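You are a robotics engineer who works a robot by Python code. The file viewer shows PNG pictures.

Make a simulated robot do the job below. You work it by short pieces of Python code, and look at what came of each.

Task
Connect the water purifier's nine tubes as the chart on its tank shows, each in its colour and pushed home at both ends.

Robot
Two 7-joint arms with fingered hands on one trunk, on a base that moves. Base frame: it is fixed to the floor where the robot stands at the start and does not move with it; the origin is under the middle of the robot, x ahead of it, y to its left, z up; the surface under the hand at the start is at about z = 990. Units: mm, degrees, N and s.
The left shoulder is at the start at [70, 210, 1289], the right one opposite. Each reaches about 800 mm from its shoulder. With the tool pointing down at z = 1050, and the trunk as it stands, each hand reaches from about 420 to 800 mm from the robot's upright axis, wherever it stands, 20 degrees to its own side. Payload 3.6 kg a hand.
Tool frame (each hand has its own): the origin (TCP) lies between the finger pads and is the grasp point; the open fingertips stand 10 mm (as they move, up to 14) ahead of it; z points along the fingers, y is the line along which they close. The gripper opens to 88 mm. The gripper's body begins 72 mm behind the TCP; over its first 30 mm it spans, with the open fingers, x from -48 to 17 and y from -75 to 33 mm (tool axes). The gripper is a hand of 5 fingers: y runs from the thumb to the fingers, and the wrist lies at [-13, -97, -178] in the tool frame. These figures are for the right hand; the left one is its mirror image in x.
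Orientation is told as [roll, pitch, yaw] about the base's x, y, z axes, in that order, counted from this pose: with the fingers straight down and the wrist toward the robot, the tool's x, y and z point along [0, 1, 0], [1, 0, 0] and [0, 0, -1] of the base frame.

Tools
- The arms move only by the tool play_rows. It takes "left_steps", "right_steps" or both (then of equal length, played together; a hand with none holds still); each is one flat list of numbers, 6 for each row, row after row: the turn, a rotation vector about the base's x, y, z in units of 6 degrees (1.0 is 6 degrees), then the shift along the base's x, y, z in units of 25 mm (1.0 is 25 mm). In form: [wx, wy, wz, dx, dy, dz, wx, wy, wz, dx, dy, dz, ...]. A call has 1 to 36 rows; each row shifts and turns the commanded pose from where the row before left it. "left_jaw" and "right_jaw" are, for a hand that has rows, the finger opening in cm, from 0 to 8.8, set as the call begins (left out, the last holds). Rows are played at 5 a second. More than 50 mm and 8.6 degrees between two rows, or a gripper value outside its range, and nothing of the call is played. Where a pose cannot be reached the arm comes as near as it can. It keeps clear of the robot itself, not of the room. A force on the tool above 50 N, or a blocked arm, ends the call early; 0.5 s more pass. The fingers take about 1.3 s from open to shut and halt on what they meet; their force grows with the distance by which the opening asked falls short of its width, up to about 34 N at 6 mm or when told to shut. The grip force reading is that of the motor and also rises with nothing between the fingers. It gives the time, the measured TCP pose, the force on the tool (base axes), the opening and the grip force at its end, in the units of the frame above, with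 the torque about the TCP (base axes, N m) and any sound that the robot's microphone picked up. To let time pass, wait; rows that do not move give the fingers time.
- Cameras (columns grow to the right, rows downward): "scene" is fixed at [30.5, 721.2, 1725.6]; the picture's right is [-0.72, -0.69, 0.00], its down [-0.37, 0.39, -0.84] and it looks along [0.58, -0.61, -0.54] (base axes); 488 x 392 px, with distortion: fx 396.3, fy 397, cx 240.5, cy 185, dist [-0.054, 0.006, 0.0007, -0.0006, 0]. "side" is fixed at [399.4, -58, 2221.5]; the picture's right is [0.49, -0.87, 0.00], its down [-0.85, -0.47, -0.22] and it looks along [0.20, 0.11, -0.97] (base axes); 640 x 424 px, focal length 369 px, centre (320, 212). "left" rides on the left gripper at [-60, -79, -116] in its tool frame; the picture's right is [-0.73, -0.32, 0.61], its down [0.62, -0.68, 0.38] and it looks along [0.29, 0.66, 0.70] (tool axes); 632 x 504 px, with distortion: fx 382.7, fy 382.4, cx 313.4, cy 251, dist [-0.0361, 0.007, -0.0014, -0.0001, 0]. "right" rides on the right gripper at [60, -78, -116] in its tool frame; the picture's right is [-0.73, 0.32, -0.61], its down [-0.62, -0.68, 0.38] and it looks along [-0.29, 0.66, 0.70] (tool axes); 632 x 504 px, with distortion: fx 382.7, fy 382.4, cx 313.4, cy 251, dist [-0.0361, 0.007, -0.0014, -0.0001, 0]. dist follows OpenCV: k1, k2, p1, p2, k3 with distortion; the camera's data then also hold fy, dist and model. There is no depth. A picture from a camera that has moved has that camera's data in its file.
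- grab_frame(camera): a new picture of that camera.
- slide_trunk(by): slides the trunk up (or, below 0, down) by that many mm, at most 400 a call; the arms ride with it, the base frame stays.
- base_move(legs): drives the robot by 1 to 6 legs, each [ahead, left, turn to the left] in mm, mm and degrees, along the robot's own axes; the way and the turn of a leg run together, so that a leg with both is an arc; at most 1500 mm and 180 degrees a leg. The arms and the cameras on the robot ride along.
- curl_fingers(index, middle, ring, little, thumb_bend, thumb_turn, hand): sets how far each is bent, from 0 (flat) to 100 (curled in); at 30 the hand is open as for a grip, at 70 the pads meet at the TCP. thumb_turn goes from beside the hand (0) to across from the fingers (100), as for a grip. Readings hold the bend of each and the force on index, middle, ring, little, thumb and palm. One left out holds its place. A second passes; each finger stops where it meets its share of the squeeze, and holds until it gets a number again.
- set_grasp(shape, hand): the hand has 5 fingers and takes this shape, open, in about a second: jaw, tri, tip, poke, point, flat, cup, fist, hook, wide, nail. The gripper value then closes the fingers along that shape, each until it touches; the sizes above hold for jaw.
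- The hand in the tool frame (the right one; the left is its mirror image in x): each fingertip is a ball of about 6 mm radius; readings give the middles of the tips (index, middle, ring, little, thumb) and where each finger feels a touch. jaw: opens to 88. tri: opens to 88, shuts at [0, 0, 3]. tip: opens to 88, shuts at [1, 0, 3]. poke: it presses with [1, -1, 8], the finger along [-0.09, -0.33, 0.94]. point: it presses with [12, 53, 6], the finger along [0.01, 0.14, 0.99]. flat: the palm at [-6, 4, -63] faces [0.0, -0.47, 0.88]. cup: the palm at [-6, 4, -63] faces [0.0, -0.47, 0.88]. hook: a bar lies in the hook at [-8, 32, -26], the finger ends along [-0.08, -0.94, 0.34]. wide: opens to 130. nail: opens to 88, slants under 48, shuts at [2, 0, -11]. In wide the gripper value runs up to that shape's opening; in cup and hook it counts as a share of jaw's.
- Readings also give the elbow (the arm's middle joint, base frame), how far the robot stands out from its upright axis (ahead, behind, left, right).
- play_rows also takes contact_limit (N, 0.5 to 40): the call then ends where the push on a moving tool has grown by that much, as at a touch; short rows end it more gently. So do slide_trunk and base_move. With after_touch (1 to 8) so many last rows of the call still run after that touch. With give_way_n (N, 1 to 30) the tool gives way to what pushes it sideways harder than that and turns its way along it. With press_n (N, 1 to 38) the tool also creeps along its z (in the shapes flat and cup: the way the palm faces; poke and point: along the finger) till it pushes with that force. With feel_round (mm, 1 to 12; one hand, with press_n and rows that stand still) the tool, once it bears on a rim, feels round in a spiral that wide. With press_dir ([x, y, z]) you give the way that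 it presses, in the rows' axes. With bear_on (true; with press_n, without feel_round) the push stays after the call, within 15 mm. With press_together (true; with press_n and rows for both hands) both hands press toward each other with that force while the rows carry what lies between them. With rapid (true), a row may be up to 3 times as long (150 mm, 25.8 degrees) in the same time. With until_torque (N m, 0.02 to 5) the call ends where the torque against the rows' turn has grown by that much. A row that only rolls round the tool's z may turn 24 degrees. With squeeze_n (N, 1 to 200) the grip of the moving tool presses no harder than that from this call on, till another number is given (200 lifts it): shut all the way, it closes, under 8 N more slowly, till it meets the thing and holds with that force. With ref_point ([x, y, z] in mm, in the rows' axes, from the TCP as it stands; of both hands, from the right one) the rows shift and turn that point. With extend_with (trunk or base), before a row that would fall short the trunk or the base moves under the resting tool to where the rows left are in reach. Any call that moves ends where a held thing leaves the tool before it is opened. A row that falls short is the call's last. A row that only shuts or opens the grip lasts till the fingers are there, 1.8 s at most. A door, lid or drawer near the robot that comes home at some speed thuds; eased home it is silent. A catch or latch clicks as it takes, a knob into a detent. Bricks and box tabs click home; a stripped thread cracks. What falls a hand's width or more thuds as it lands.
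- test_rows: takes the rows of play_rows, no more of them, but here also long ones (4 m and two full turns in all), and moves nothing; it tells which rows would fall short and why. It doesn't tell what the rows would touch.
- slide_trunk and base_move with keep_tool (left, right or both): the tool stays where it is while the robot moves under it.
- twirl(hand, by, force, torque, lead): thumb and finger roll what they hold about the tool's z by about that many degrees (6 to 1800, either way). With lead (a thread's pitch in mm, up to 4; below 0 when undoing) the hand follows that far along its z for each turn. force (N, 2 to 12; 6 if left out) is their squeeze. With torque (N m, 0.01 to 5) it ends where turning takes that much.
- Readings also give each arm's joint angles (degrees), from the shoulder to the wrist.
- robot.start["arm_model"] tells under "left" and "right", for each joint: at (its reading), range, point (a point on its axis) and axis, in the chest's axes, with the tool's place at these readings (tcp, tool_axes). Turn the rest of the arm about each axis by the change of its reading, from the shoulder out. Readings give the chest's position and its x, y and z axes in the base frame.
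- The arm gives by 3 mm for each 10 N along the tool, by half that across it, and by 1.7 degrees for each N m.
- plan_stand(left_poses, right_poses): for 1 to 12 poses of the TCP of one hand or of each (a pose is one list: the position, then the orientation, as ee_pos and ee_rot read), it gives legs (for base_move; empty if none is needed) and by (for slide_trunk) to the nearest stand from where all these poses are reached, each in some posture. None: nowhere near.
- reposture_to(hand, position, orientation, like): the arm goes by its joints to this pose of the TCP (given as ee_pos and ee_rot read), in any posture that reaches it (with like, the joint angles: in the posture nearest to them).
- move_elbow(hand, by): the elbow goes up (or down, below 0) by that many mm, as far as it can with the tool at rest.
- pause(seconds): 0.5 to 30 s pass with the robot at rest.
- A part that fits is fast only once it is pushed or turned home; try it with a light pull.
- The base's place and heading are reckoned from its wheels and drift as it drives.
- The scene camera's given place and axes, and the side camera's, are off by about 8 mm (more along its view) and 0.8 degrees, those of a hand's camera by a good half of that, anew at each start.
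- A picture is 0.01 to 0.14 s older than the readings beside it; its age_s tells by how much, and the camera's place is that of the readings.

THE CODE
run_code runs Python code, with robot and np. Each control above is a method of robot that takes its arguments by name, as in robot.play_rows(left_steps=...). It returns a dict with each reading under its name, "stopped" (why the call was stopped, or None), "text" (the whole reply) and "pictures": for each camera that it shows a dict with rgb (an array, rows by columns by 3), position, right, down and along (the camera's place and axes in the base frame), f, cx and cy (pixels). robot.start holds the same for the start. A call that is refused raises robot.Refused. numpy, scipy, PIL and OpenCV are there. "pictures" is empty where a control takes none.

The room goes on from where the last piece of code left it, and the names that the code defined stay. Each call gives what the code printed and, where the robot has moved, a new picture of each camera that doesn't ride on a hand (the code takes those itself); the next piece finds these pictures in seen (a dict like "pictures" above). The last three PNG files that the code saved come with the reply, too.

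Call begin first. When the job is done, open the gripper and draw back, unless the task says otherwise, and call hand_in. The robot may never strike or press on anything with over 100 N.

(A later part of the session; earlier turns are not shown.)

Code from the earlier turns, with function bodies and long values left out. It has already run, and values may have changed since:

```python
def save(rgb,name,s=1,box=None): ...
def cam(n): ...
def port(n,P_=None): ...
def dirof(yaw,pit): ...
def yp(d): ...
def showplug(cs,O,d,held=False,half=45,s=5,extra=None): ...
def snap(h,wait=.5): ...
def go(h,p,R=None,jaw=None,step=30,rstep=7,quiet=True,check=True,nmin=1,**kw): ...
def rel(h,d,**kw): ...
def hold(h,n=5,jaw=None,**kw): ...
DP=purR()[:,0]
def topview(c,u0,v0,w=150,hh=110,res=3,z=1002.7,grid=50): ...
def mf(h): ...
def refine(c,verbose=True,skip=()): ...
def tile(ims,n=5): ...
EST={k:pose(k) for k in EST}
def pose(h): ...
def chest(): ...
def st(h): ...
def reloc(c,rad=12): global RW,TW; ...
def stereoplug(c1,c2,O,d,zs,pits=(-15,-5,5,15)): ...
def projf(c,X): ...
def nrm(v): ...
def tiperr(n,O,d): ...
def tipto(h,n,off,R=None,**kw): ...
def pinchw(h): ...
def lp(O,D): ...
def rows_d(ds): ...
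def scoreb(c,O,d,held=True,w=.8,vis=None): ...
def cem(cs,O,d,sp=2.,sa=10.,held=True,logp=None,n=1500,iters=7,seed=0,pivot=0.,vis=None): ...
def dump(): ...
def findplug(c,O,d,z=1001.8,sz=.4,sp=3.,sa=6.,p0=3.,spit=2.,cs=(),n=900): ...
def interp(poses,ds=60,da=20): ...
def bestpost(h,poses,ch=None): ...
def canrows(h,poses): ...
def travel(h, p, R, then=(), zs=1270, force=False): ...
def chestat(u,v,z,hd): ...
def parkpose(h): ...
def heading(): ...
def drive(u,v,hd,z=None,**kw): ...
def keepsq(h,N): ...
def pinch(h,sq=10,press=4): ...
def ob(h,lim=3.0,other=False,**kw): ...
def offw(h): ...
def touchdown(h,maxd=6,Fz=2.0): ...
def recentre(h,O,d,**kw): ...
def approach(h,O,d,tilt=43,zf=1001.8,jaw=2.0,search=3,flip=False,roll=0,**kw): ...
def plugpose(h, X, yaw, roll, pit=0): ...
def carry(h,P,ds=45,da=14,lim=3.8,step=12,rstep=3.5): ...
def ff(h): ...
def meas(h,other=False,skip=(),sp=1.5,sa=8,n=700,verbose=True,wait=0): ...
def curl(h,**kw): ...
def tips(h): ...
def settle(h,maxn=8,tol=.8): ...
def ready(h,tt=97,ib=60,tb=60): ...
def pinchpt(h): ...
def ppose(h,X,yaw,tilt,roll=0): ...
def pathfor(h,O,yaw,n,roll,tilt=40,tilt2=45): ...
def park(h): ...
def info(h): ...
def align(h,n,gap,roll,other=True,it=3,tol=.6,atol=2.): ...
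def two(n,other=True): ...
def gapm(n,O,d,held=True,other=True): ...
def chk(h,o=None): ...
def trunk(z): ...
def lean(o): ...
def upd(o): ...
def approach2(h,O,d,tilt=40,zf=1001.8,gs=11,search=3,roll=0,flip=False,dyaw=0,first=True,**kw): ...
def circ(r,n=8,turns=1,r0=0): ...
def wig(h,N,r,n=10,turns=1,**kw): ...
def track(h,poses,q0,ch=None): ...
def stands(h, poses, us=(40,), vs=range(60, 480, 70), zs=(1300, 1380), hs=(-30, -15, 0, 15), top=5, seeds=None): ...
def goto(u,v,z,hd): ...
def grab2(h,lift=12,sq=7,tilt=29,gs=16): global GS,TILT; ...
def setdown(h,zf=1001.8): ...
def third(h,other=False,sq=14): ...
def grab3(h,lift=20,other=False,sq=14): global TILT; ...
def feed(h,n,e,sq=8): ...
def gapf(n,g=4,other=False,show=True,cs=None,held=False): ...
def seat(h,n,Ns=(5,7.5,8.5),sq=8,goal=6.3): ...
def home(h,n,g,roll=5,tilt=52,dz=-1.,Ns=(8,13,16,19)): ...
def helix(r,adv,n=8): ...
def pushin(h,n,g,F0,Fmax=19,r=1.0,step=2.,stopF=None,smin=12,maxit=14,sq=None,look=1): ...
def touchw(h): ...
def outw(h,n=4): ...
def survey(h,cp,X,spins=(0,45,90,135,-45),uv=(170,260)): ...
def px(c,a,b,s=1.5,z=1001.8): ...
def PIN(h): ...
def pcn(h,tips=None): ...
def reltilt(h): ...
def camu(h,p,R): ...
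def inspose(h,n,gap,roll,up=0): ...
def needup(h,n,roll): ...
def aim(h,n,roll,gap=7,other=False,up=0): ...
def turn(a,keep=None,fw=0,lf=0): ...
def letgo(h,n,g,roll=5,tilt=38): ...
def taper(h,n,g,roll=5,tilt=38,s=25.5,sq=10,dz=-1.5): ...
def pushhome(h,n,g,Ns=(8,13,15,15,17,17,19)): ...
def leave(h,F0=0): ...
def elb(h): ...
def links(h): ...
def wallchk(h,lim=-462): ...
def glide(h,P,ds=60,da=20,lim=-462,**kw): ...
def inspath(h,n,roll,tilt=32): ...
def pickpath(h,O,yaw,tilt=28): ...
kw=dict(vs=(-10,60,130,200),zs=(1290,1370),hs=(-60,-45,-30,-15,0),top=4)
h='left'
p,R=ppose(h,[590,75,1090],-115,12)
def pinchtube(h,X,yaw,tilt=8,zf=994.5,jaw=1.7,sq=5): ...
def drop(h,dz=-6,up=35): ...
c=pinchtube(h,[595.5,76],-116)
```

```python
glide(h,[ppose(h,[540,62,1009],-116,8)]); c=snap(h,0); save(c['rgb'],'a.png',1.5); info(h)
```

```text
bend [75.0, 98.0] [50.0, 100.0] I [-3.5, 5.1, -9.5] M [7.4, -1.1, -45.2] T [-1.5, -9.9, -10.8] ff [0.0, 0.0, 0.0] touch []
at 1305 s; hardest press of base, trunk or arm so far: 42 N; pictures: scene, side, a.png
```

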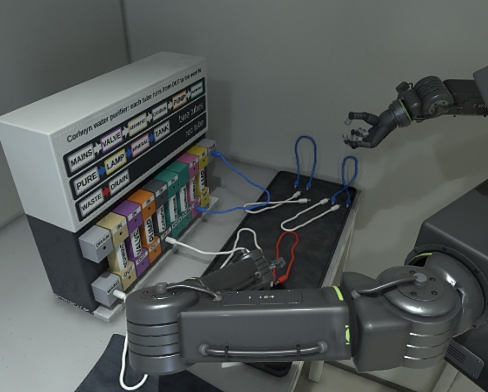

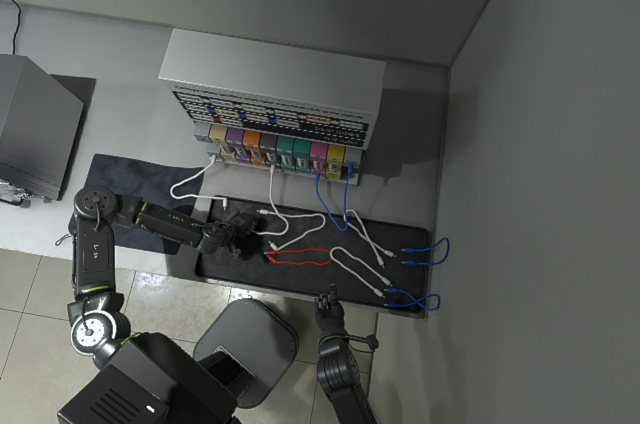

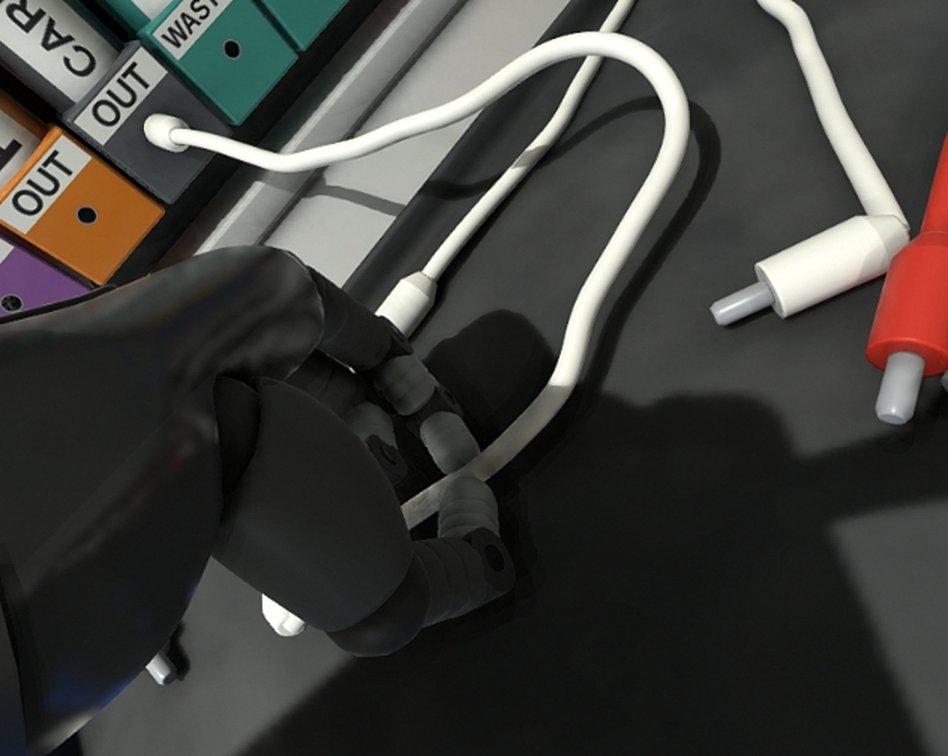

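```python
import inspect
h='left'
c=snap(h,0); save(c['rgb'],'a.png',1.5)
cs_=cam('side'); save(cs_['rgb'],'b.png',2)
cs2=cam('scene'); save(cs2['rgb'],'c.png',2)
print(pinchpt(h),chest()[0],heading())
```

```text
[ 539.24   61.68 1008.87] [  38.99  130.2  1337.3 ] -29.38390200170062
at 1305 s; hardest press of base, trunk or arm so far: 42 N; pictures: a.png, b.png, c.png
```

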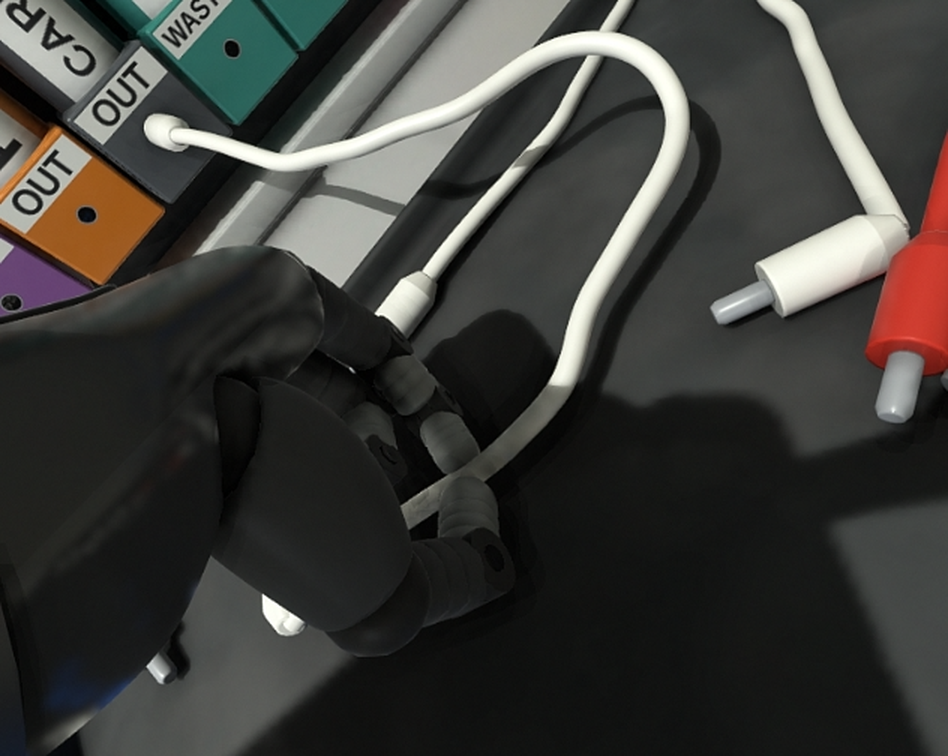

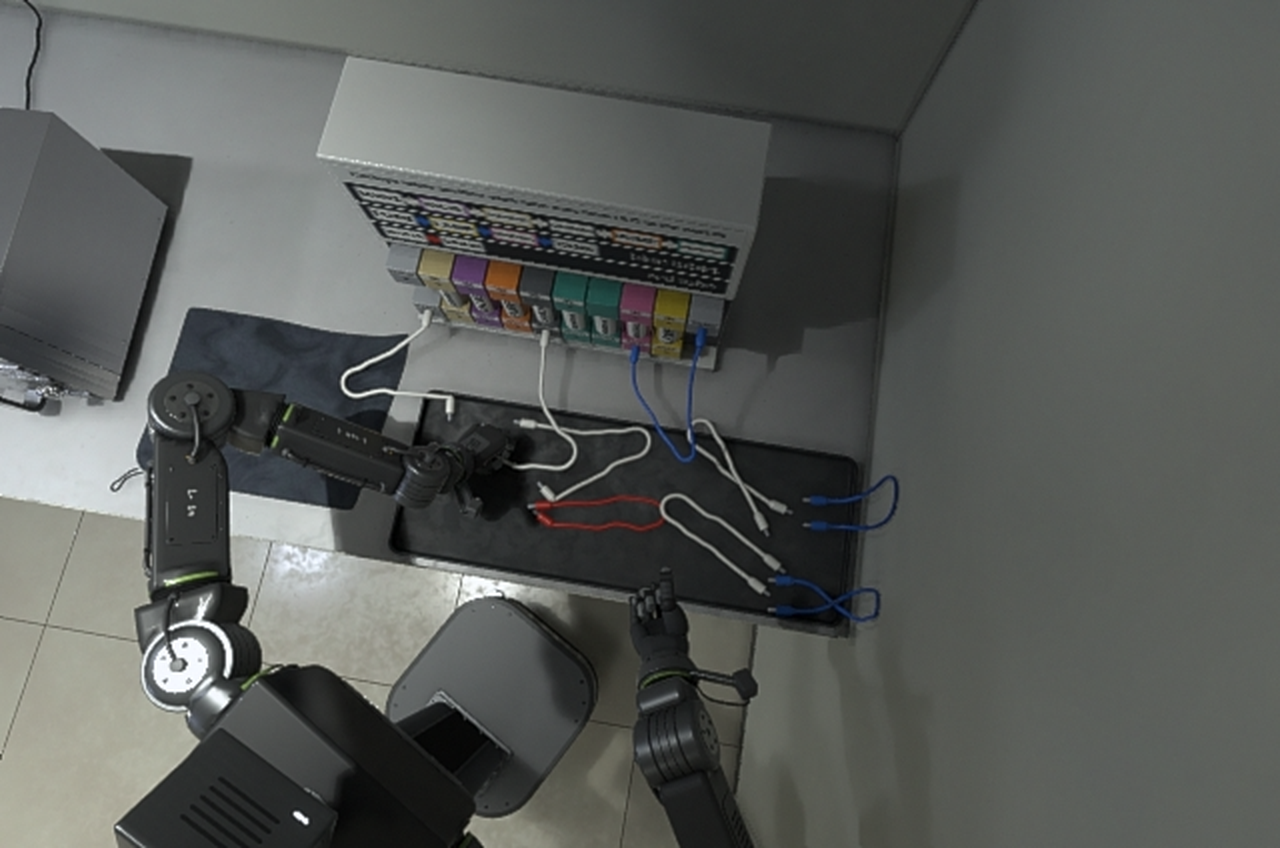

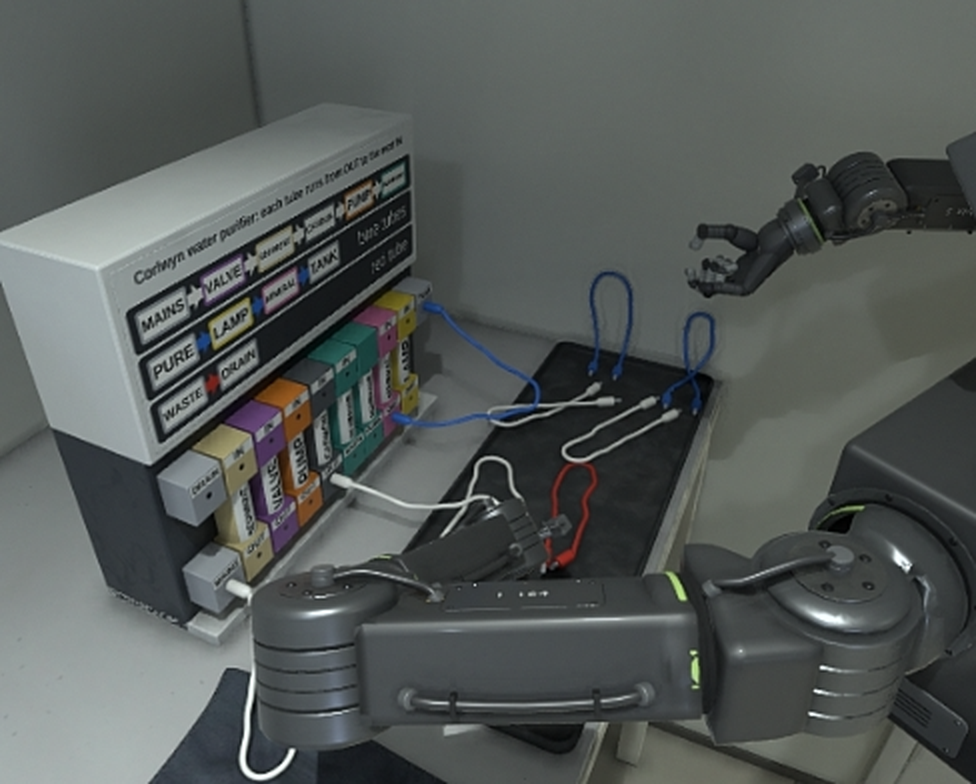

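```python
h='left'
p,R=EST[h]
X=np.array([455,45,1009.]); 
glide(h,[(p+X-pinchpt(h),R)])
c=snap(h); save(c['rgb'],'a.png',1.5)
print(pinchpt(h),mf(h))
```

```text
[ 456.28   45.32 1009.23] [ 0.85  0.19 -0.09]
at 1308 s; hardest press of base, trunk or arm so far: 42 N; pictures: scene, side, a.png
```

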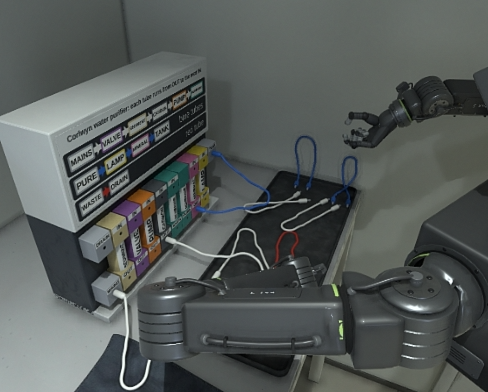

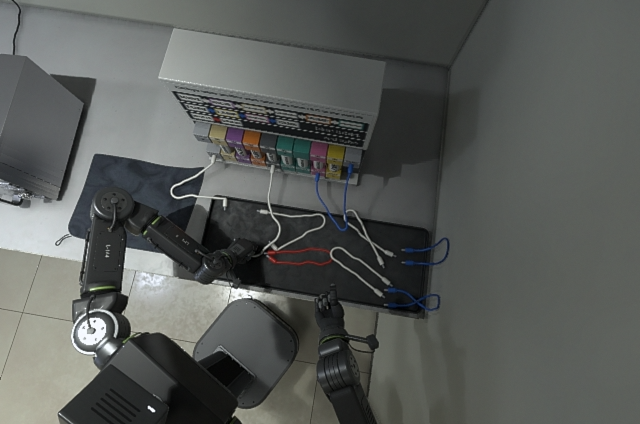

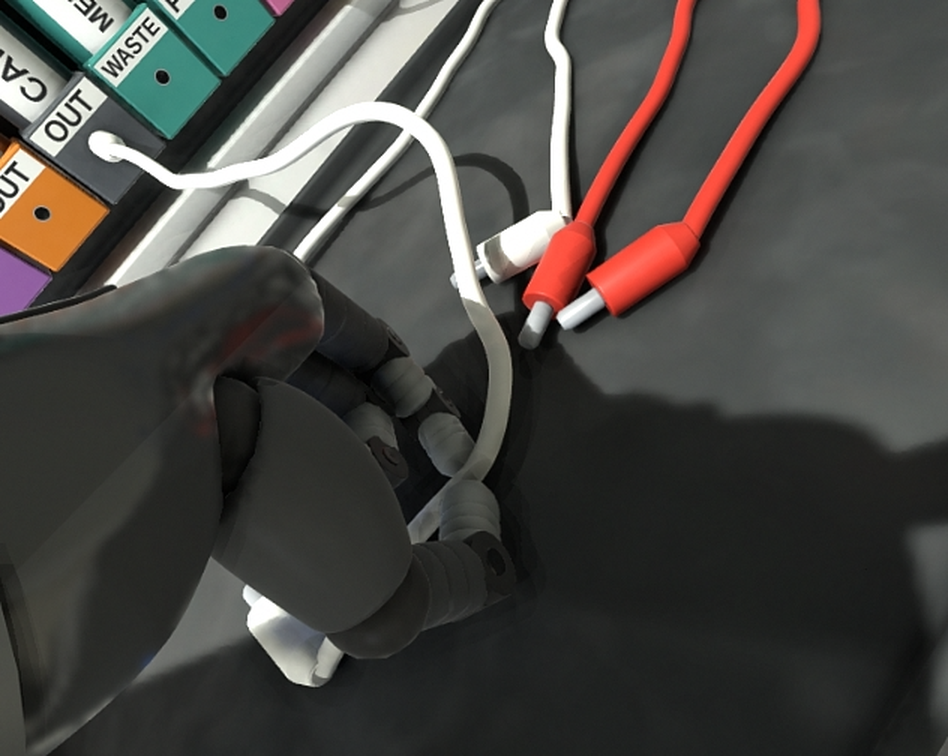

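```python
drop(h)
c=survey(h,np.array([430,60,1230.]),np.array([560,60,1000.]),uv=(250,200))
save(c['rgb'],'a.png',1.5); save(topview(c,540,60,w=200,hh=150,res=2.5),'b.png')
```

```text
at 1318 s; hardest press of base, trunk or arm so far: 42 N; pictures: scene, side, a.png, b.png
```

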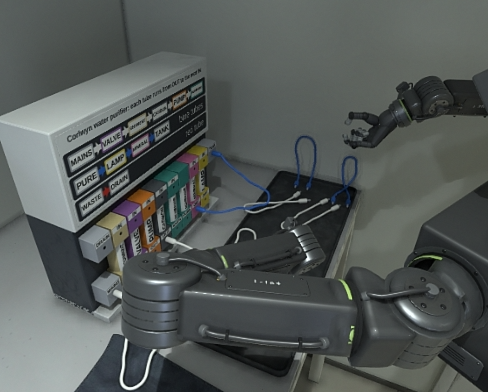

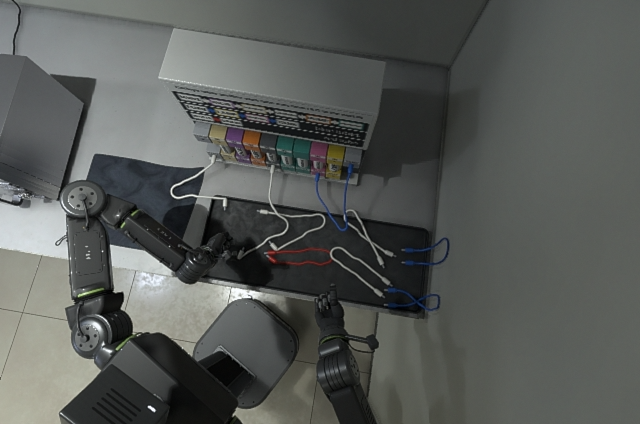

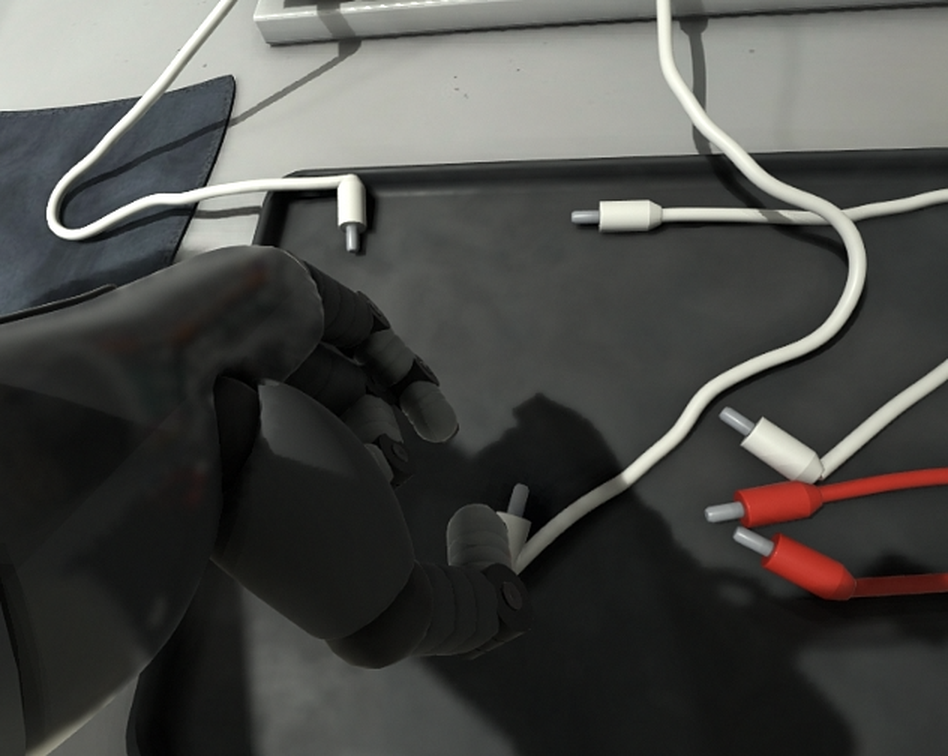

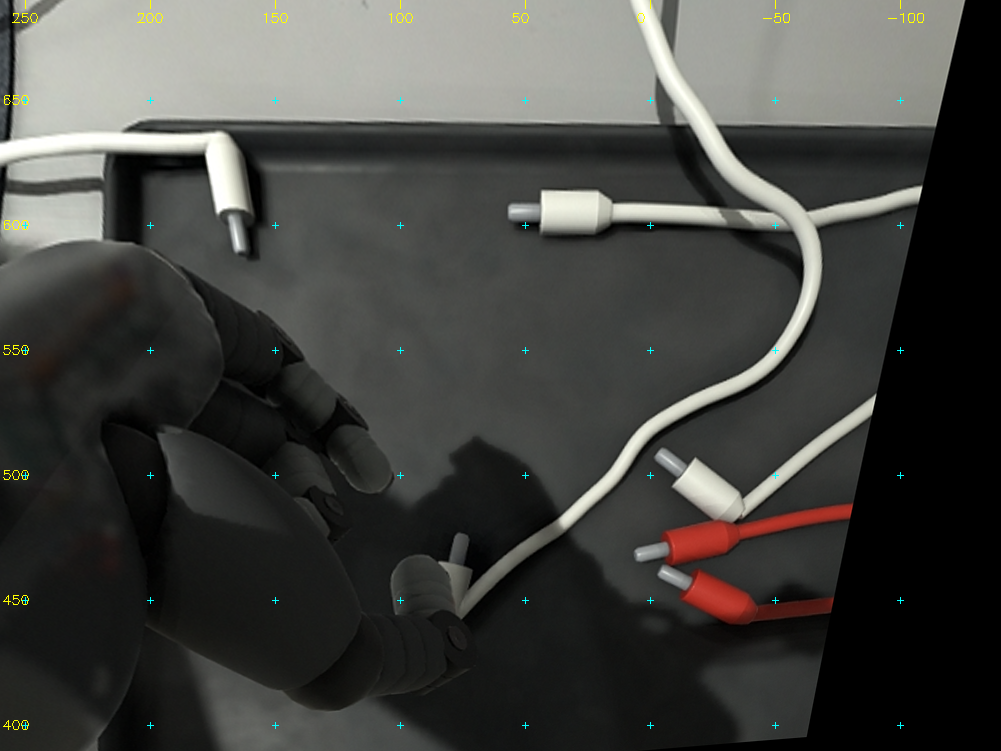

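```python
O,d=px(c,(352,225),(349,178))
O,d,sb=findplug(c,O,d,z=1003.5,sz=2,p0=-8,spit=8)
save(showplug([c],O,d),'a.png')
for tilt in (0,10,20):
    P=pickpath(h,O,yp(d)[0],tilt)
    print(tilt,canrows(h,P[:2]))
    w,Qs,Es=bestpost(h,P); print(round(w),np.round(Qs[1]),np.round(Es[1]))
```

```text
px [ 604.8  166.2 1001.8] -168
  plug [ 603.79  166.16 1002.37] [-172.2   -5.8] score 2.62
0 (True, 'every row is in reach')
31 [  84.   74. -102.  100.  109.  -41.  -40.] [ 439.  478. 1314.]
10 (True, 'every row is in reach')
27 [  89.   70. -109.   91.  -55.   47.  132.] [ 451.  462. 1320.]
20 (True, 'every row is in reach')
20 [  88.   66. -110.   82.  -43.   55.  127.] [ 463.  445. 1317.]
at 1318 s; hardest press of base, trunk or arm so far: 42 N; pictures: scene, side, a.png
```

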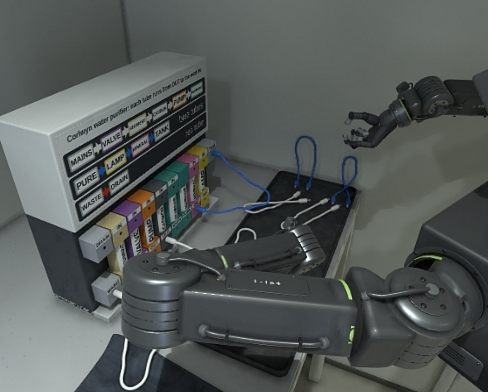

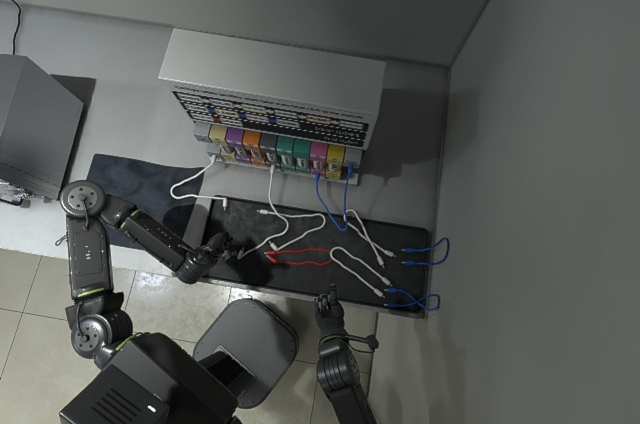

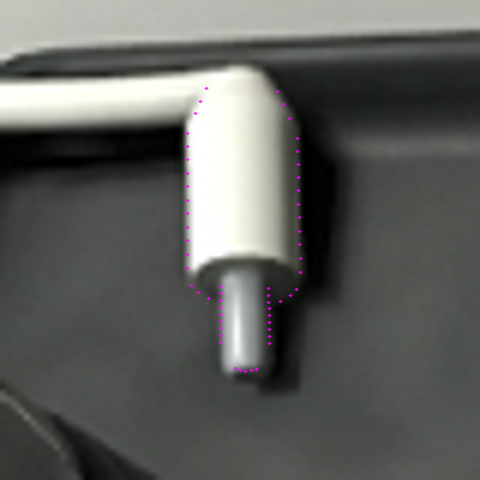

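```python
hold(h,3,jaw=2.2,squeeze_n=20)
p,R=pickpath(h,O,yp(d)[0],8)[0]
go(h,p-[25,0,20],R,step=30); print(elb(h))
O,d,im=approach2(h,O,d,tilt=8,gs=9,zf=1003.3,search=2,p0=-6,spit=5,sz=1)
save(im,'a.png'); c=snap(h,0); save(c['rgb'],'b.png',1.5)
```

```text
[ 434.18  482.19 1342.3 ]
  plug [ 603.32  167.5  1002.06] [-175.3   -6.1] score 2.79
  plug [ 603.37  167.   1002.09] [-173.1  -10.4] score 2.26
  touch 1.2 [1.4, 1.0, 0.0, 0.0, 2.6, 0.0] [[-3.5, 15.1, -4.2], [9.0, 1.4, -19.5], None, None, [1.1, -43.7, -17.2]] z 998.8
  plug [ 603.64  165.12 1002.43] [-161.3   -7.2] score 2.35
at 1340 s; hardest press of base, trunk or arm so far: 42 N; pictures: scene, side, a.png, b.png
```

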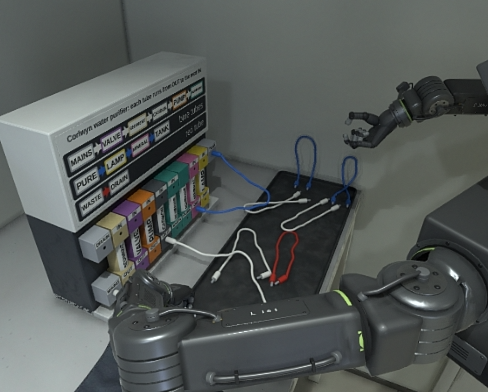

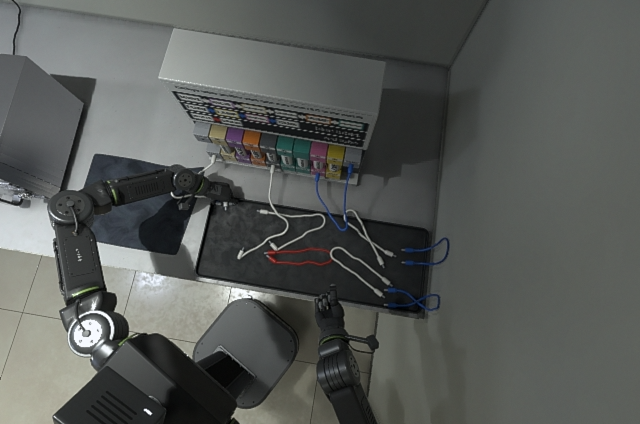

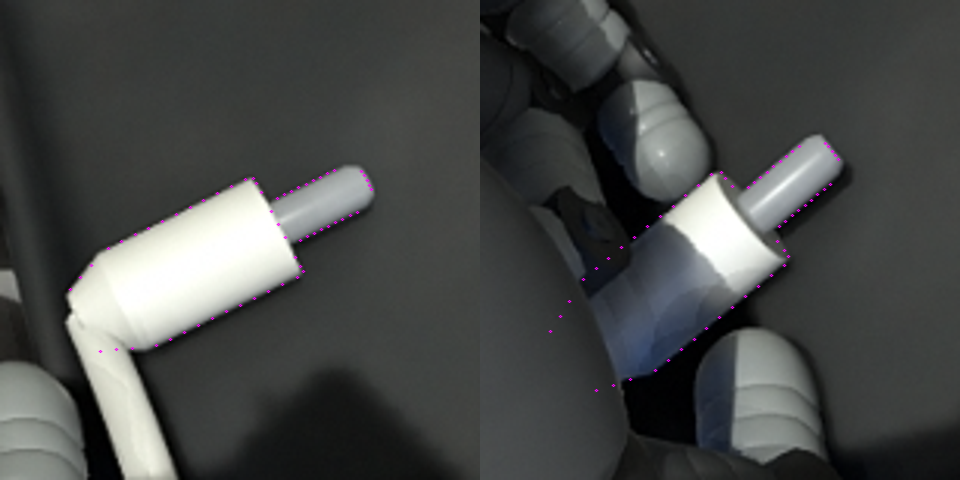

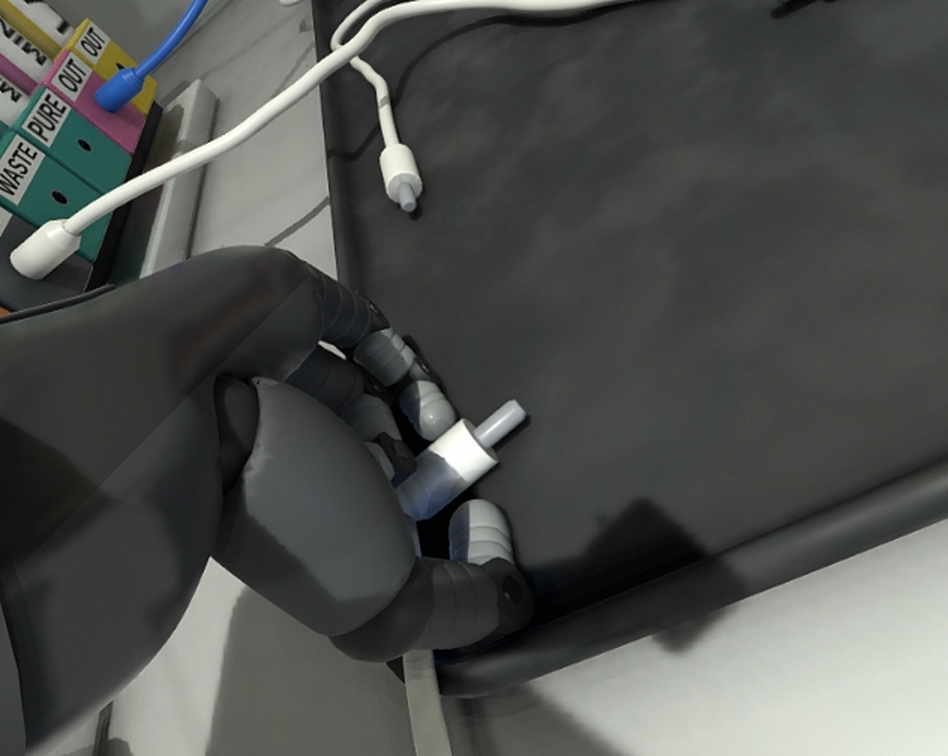

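```python
ims=[]
O,d,cs=grab2(h,14,tilt=5,gs=8,sq=7); info(h)
save(tile(ims,2),'a.png')
```

```text
t1343 tip [ 592.5  167.2 1012.4] yp [-172.3   -6.9] tilt 14.6 side 1.2 s 9.7 out -0.8 sc 2.52 ff 2.6 0.0 2.6 op 9.2
   bend [74.0, 98.0] [50.0, 100.0] I [-3.2, 8.4, -9.6] M [7.0, -3.6, -46.5] T [-1.9, -13.2, -12.3] ff [2.6, 0.0, 2.6] touch [[-1.9, 5.2, -11.2], [-1.9, -8.5, -10.7]]
at 1343 s; hardest press of base, trunk or arm so far: 42 N; pictures: scene, side, a.png
```

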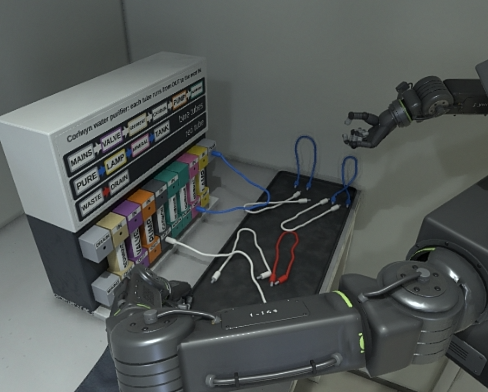

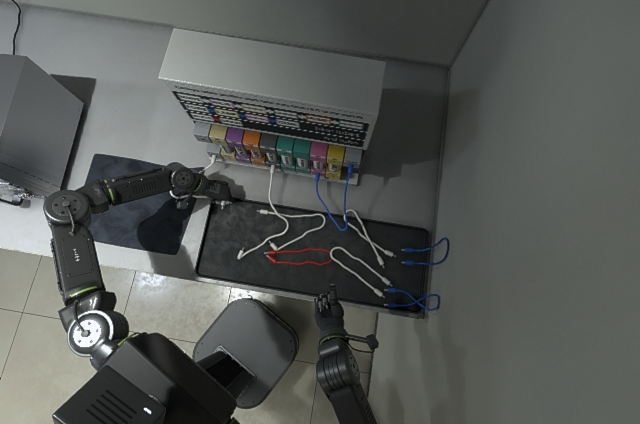

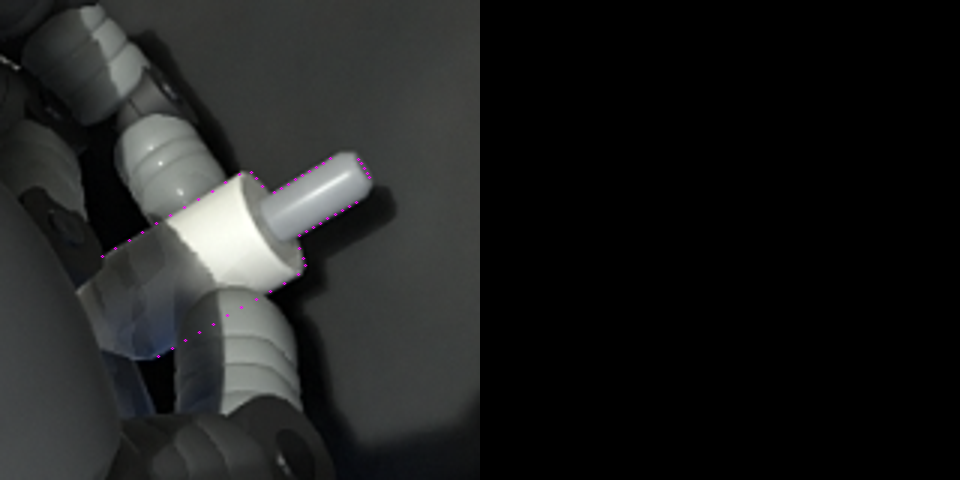

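```python
ims=[]
hold(h,2,squeeze_n=8)
O,d,cs=carry(h,[ppose(h,[590,172,1028],-165,10),ppose(h,[500,176,1025],-95,12)],ds=60,da=24)
setdown(h)
c=survey(h,np.array([430,130,1230.]),np.array([560,130,1000.]),uv=(330,150))
save(c['rgb'],'a.png',1.5); save(tile(ims,5),'b.png',.5)
```

```text
t1344 tip [ 567.5  169.8 1029.2] yp [-166.5   -0.3] tilt 10.3 side -1.4 s 9.8 out -0.6 sc 2.49 ff 3.9 0.0 3.6 op 8.7
  t1347 tip [ 543.3  159.8 1024. ] yp [-129.1  -18.1] tilt 29.2 side 11.7 s 9.1 out -2.0 sc 2.49 ff 3.3 0.1 3.4 op 8.8
  t1348 tip [ 515.   157.1 1031. ] yp [-122.6    7.9] tilt 3.3 side -4.4 s 10.0 out -1.5 sc 2.30 ff 3.3 0.0 3.3 op 8.8
  t1350 tip [ 496.2  153.9 1026.4] yp [-97.2  -0.5] tilt 12.4 side -2.1 s 9.9 out -1.0 sc 2.22 ff 3.8 0.0 3.6 op 8.8
Traceback (most recent call last):
  File "code201", line 5, in <module>
    c=survey(h,np.array([430,130,1230.]),np.array([560,130,1000.]),uv=(330,150))
  File "code162", line 11, in survey
    else: raise RuntimeError('no view')
          ^^^^^^^^^^^^^^^^^^^^^^^^^^^^^
RuntimeError: no view
at 1357 s; hardest press of base, trunk or arm so far: 42 N; pictures: scene, side
```

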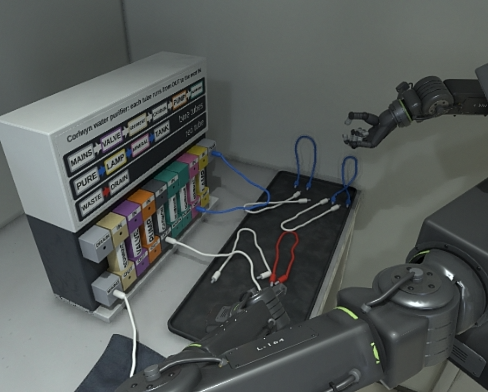

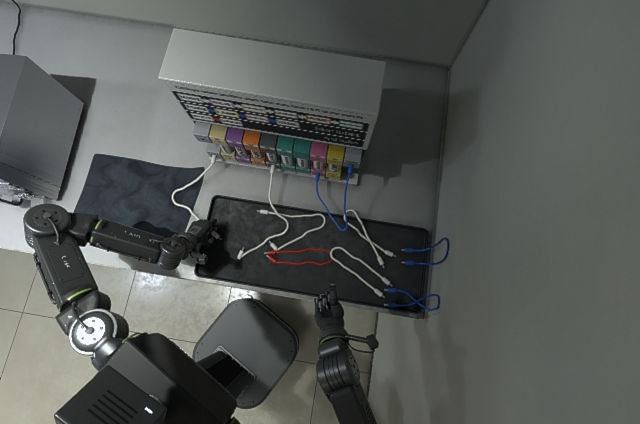

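```python
import time
t0=time.time()
for n in ('B1','B2','B3'):
    for roll in (30,45,60):
        print('left',n,roll,stands('left',inspath('left',n,roll),vs=(-10,60,130,200),hs=(-60,-45,-30,-15,0),top=4))
for n in ('B1','B3','B5'):
    print('right',n,stands('right',pickpath('right',[540,0,1002],80)+inspath('right',n,5),vs=range(130,480,70),hs=(-15,0,15),top=4))
print(time.time()-t0)
```

```text
left B1 30 [(25, 40, -10, 1380, 0), (22, 40, 60, 1380, 0), (21, 40, -10, 1380, -15), (21, 40, -10, 1300, 0)]
left B1 45 [(36, 40, -10, 1380, -30), (35, 40, -10, 1380, 0), (34, 40, -10, 1380, -15), (33, 40, 60, 1380, 0)]
left B1 60 [(45, 40, -10, 1380, -30), (44, 40, -10, 1380, -15), (43, 40, 60, 1380, -15), (42, 40, 60, 1380, -30)]
left B2 30 [(23, 40, -10, 1380, 0), (21, 40, 60, 1380, 0), (20, 40, -10, 1380, -15), (20, 40, -10, 1300, 0)]
left B2 45 [(34, 40, -10, 1380, 0), (32, 40, 60, 1380, 0), (32, 40, -10, 1380, -15), (32, 40, -10, 1380, -30)]
left B2 60 [(44, 40, -10, 1380, -15), (42, 40, 60, 1380, -15), (42, 40, -10, 1380, -30), (41, 40, -10, 1380, 0)]
left B3 30 [(21, 40, -10, 1380, 0), (19, 40, -10, 1380, -15), (19, 40, -10, 1300, 0), (18, 40, 60, 1380, -15)]
left B3 45 [(32, 40, -10, 1380, 0), (30, 40, -10, 1380, -15), (28, 40, 60, 1380, -15), (28, 40, -10, 1380, -30)]
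left B3 60 [(42, 40, -10, 1380, -15), (41, 40, -10, 1380, 0), (41, 40, -10, 1380, -30), (40, 40, 60, 1380, -15)]
right B1 [(4, 40, 270, 1380, 0), (1, 40, 200, 1300, 0), (1, 40, 130, 1300, 15), (-1, 40, 410, 1380, 0)]
right B3 [(4, 40, 270, 1380, 0), (4, 40, 200, 1380, 0), (4, 40, 200, 1300, 0), (3, 40, 130, 1300, 0)]
right B5 [(8, 40, 340, 1300, -15), (7, 40, 200, 1300, -15), (6, 40, 270, 1300, 0), (5, 40, 270, 1380, 0)]
5.784134149551392
at 1357 s; hardest press of base, trunk or arm so far: 42 N; pictures: none, as the robot has not moved
```

```python
for n in ('B3','B5'):
    for roll in (5,20,35):
        print('right',n,roll,stands('right',inspath('right',n,roll),vs=range(130,480,70),hs=(-15,0,15),top=4))
for O_,y_ in (([600,40,1002],90),([480,0,1002],70),([420,0,1002],60)):
    print('pick',O_,stands('right',pickpath('right',O_,y_),vs=range(130,480,70),hs=(-15,0,15),top=8))
```

```text
right B3 5 [(15, 40, 410, 1380, 0), (15, 40, 410, 1300, -15), (12, 40, 340, 1300, -15), (11, 40, 410, 1380, 15)]
right B3 20 [(24, 40, 410, 1380, 0), (22, 40, 410, 1380, 15), (22, 40, 410, 1300, -15), (20, 40, 340, 1380, 0)]
right B3 35 [(34, 40, 410, 1380, 15), (34, 40, 410, 1380, 0), (30, 40, 340, 1380, 0), (29, 40, 340, 1380, 15)]
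right B5 5 [(23, 40, 410, 1380, 0), (20, 40, 410, 1380, 15), (17, 40, 340, 1380, 0), (16, 40, 410, 1300, 0)]
right B5 20 [(31, 40, 410, 1380, 15), (31, 40, 410, 1380, 0), (26, 40, 340, 1380, 0), (24, 40, 410, 1300, 0)]
right B5 35 [(39, 40, 410, 1380, 15), (36, 40, 340, 1380, 15), (35, 40, 340, 1380, 0), (32, 40, 270, 1380, 0)]
pick [600, 40, 1002] [(50, 40, 340, 1380, 0), (48, 40, 340, 1380, -15), (47, 40, 270, 1380, -15), (45, 40, 270, 1380, 0), (45, 40, 200, 1380, -15), (44, 40, 340, 1380, 15), (43, 40, 270, 1300, -15), (43, 40, 200, 1300, -15)]
pick [480, 0, 1002] [(40, 40, 410, 1380, -15), (36, 40, 410, 1300, -15), (30, 40, 340, 1380, -15), (26, 40, 340, 1300, -15), (24, 40, 270, 1380, -15), (21, 40, 340, 1380, 0), (20, 40, 200, 1380, -15), (19, 40, 270, 1300, -15)]
pick [420, 0, 1002] [(25, 40, 410, 1380, -15), (20, 40, 410, 1300, -15), (15, 40, 340, 1380, -15), (10, 40, 340, 1300, -15), (9, 40, 270, 1380, -15), (5, 40, 200, 1380, -15), (3, 40, 270, 1300, -15), (2, 40, 130, 1380, -15)]
at 1357 s; hardest press of base, trunk or arm so far: 42 N; pictures: none, as the robot has not moved
```

```python
park('left'); park('right')
drive(40,370,-8,1370,contact_limit=15)
h='right'
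c=survey(h,np.array([470,-20,1260.]),np.array([700,-10,1060.]),uv=(230,200)); reloc(c)
save(c['rgb'],'a.png',1.5); st(h); print(elb('left'))
```

```text
Traceback (most recent call last):
  File "code204", line 1, in <module>
    park('left'); park('right')
    ~~~~^^^^^^^^
  File "code111", line 5, in park
    if p0[2]<1090: go(h,[p0[0],p0[1],1090],R0_,step=35); p0,R0_=EST[h]
                   ~~^^^^^^^^^^^^^^^^^^^^^^^^^^^^^^^^^^
RuntimeError: NOT REACHABLE left hand would fall short: row 2 (row 2: joint 4 at its end (1 is at the shoulder); short by 31.0 mm and 0.0 degrees; the last pose is in reach with the trunk moved by 50.0 mm; with extend_with the robot looks for a place from which the rows are in reach)
at 1357 s; hardest press of base, trunk or arm so far: 42 N; pictures: scene, side
```

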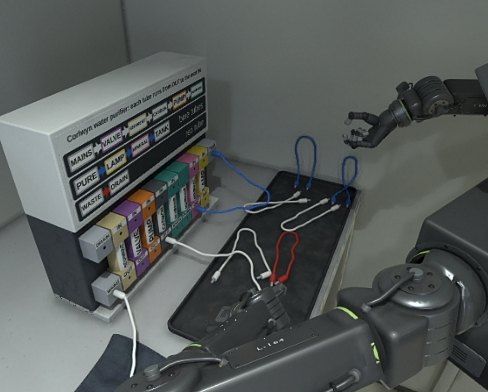

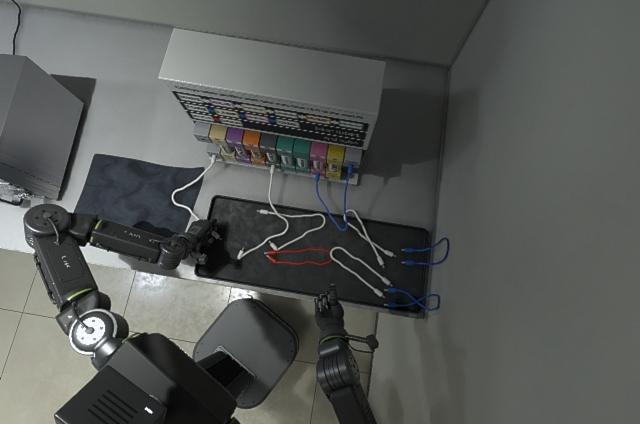

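```python
h='left'
go(h,EST[h][0]+[60,-25,60],EST[h][1],step=25)
park('left'); park('right')
drive(40,370,-8,1370,contact_limit=15)
h='right'
c=survey(h,np.array([470,-20,1260.]),np.array([700,-10,1060.]),uv=(230,200)); reloc(c)
save(c['rgb'],'a.png',1.5); st(h); print(elb('left'))
```

```text
repost left hand would fall short: row 13, 14, 15 (row 13: joint 7 at its end (1 is at the shoulder); short
go left err [-2.31 -0.46 -3.6 ] rot [-0.2   0.02  0.1 ] q [103.  79. -92. 136.  64. -80.  87.]
left p [ 522.79    8.53 1340.9 ] q [111.  71. -94. 133. -93.  47.  24.] elb [ 443.  467. 1391.] F [-0.05  0.44 -0.7 ] open 24.3 grip 0.1
chest [  35.62  363.66 1369.1 ] heading -8.0
reloc 7 [ 2.05  8.98  0.47  0.06 -0.02 -0.2 ] res 0.11 chest [  37.1   373.26 1371.6 ]
right p [ 545.86  -39.79 1131.6 ] q [ 103.   74. -123.  101. -107.   23. -114.] elb [ 142. -143. 1382.] F [ 0.02 -0.54 -0.3 ] open 22.0 grip 0.0
[ 292.89  832.45 1415.6 ]
at 1378 s; hardest press of base, trunk or arm so far: 42 N; pictures: scene, side, a.png
```

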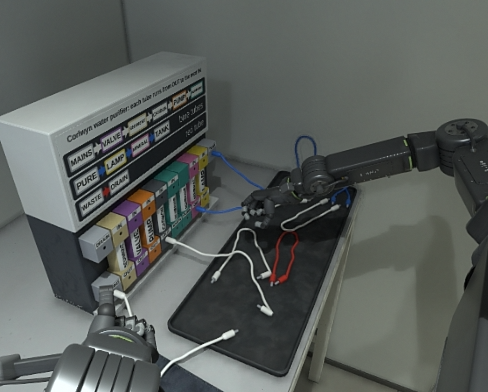

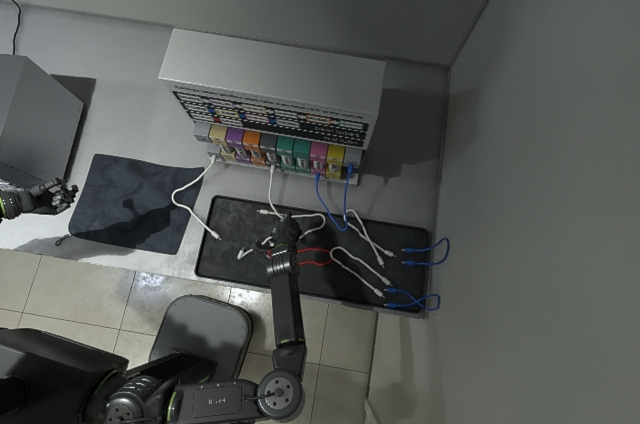

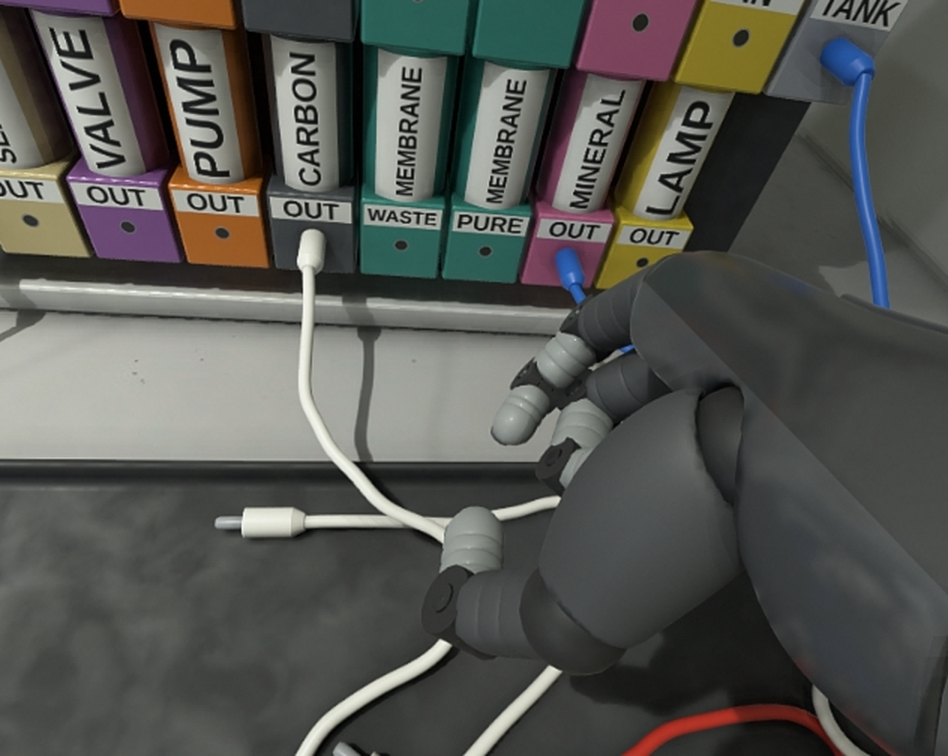

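```python
O,d=px(c,(243,523),(305,522))
O,d,sb=findplug(c,O,d)
hold(h,3,jaw=2.0,squeeze_n=20)
P=pickpath(h,O,90,25); travel(h,*P[0],then=P[1:2],zs=1150)
O,d,im=approach2(h,O,d,tilt=25,gs=13,search=2,roll=-6)
save(im,'a.png'); c=snap(h,0); save(c['rgb'],'b.png',1.5); info(h)
```

```text
px [ 605.8   45.4 1001.8] 90
  plug [ 606.41   45.43 1001.9 ] [91.1  3.1] score 2.68
  reposture: right hand would fall short: row 9 (row 9: joint 7 at its end (1 is at the shoulder); short by 20.0 mm and 0.0 degrees; 
  margin 44 [ 85.  66. -95.  95.  96. -37.  25.] [ 63.  48. -87.  66. 107. -27.   0.]
right p [ 560.46   33.01 1150.1 ] q [ 87.  67. -97.  96.  96. -38.  26.] elb [ 186. -131. 1354.] F [-1.14  0.09  0.4 ] open 20.8 grip 0.1
  plug [ 606.32   44.9  1002.12] [91.9  3.9] score 2.66
STOPPED: stopped in row 3 (right hand): the force on the tool changed by as much as was asked; the 
  plug [ 606.07   45.89 1002.07] [91.2  2.6] score 2.50
STOPPED: stopped in row 4 (right hand): the force on the tool changed by as much as was asked; the 
go right err [ 1.21 -0.64  7.16] rot [-0.2   0.19  0.72] q [ 61.  51. -86.  71. 110. -22.  -6.]
  touch 2.1 [0.0, 0.0, 0.0, 0.1, 0.0, 0.1] None z 1010.1
  plug [ 606.13   45.87 1001.99] [91.3  2.5] score 2.49
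   bend [71.0, 93.0] [50.0, 100.0] I [2.0, 16.3, -10.1] M [-7.0, -3.4, -38.9] T [1.5, -17.9, -10.6] ff [0.0, 0.0, 0.1] touch []
at 1392 s; hardest press of base, trunk or arm so far: 42 N; pictures: scene, side, a.png, b.png
```

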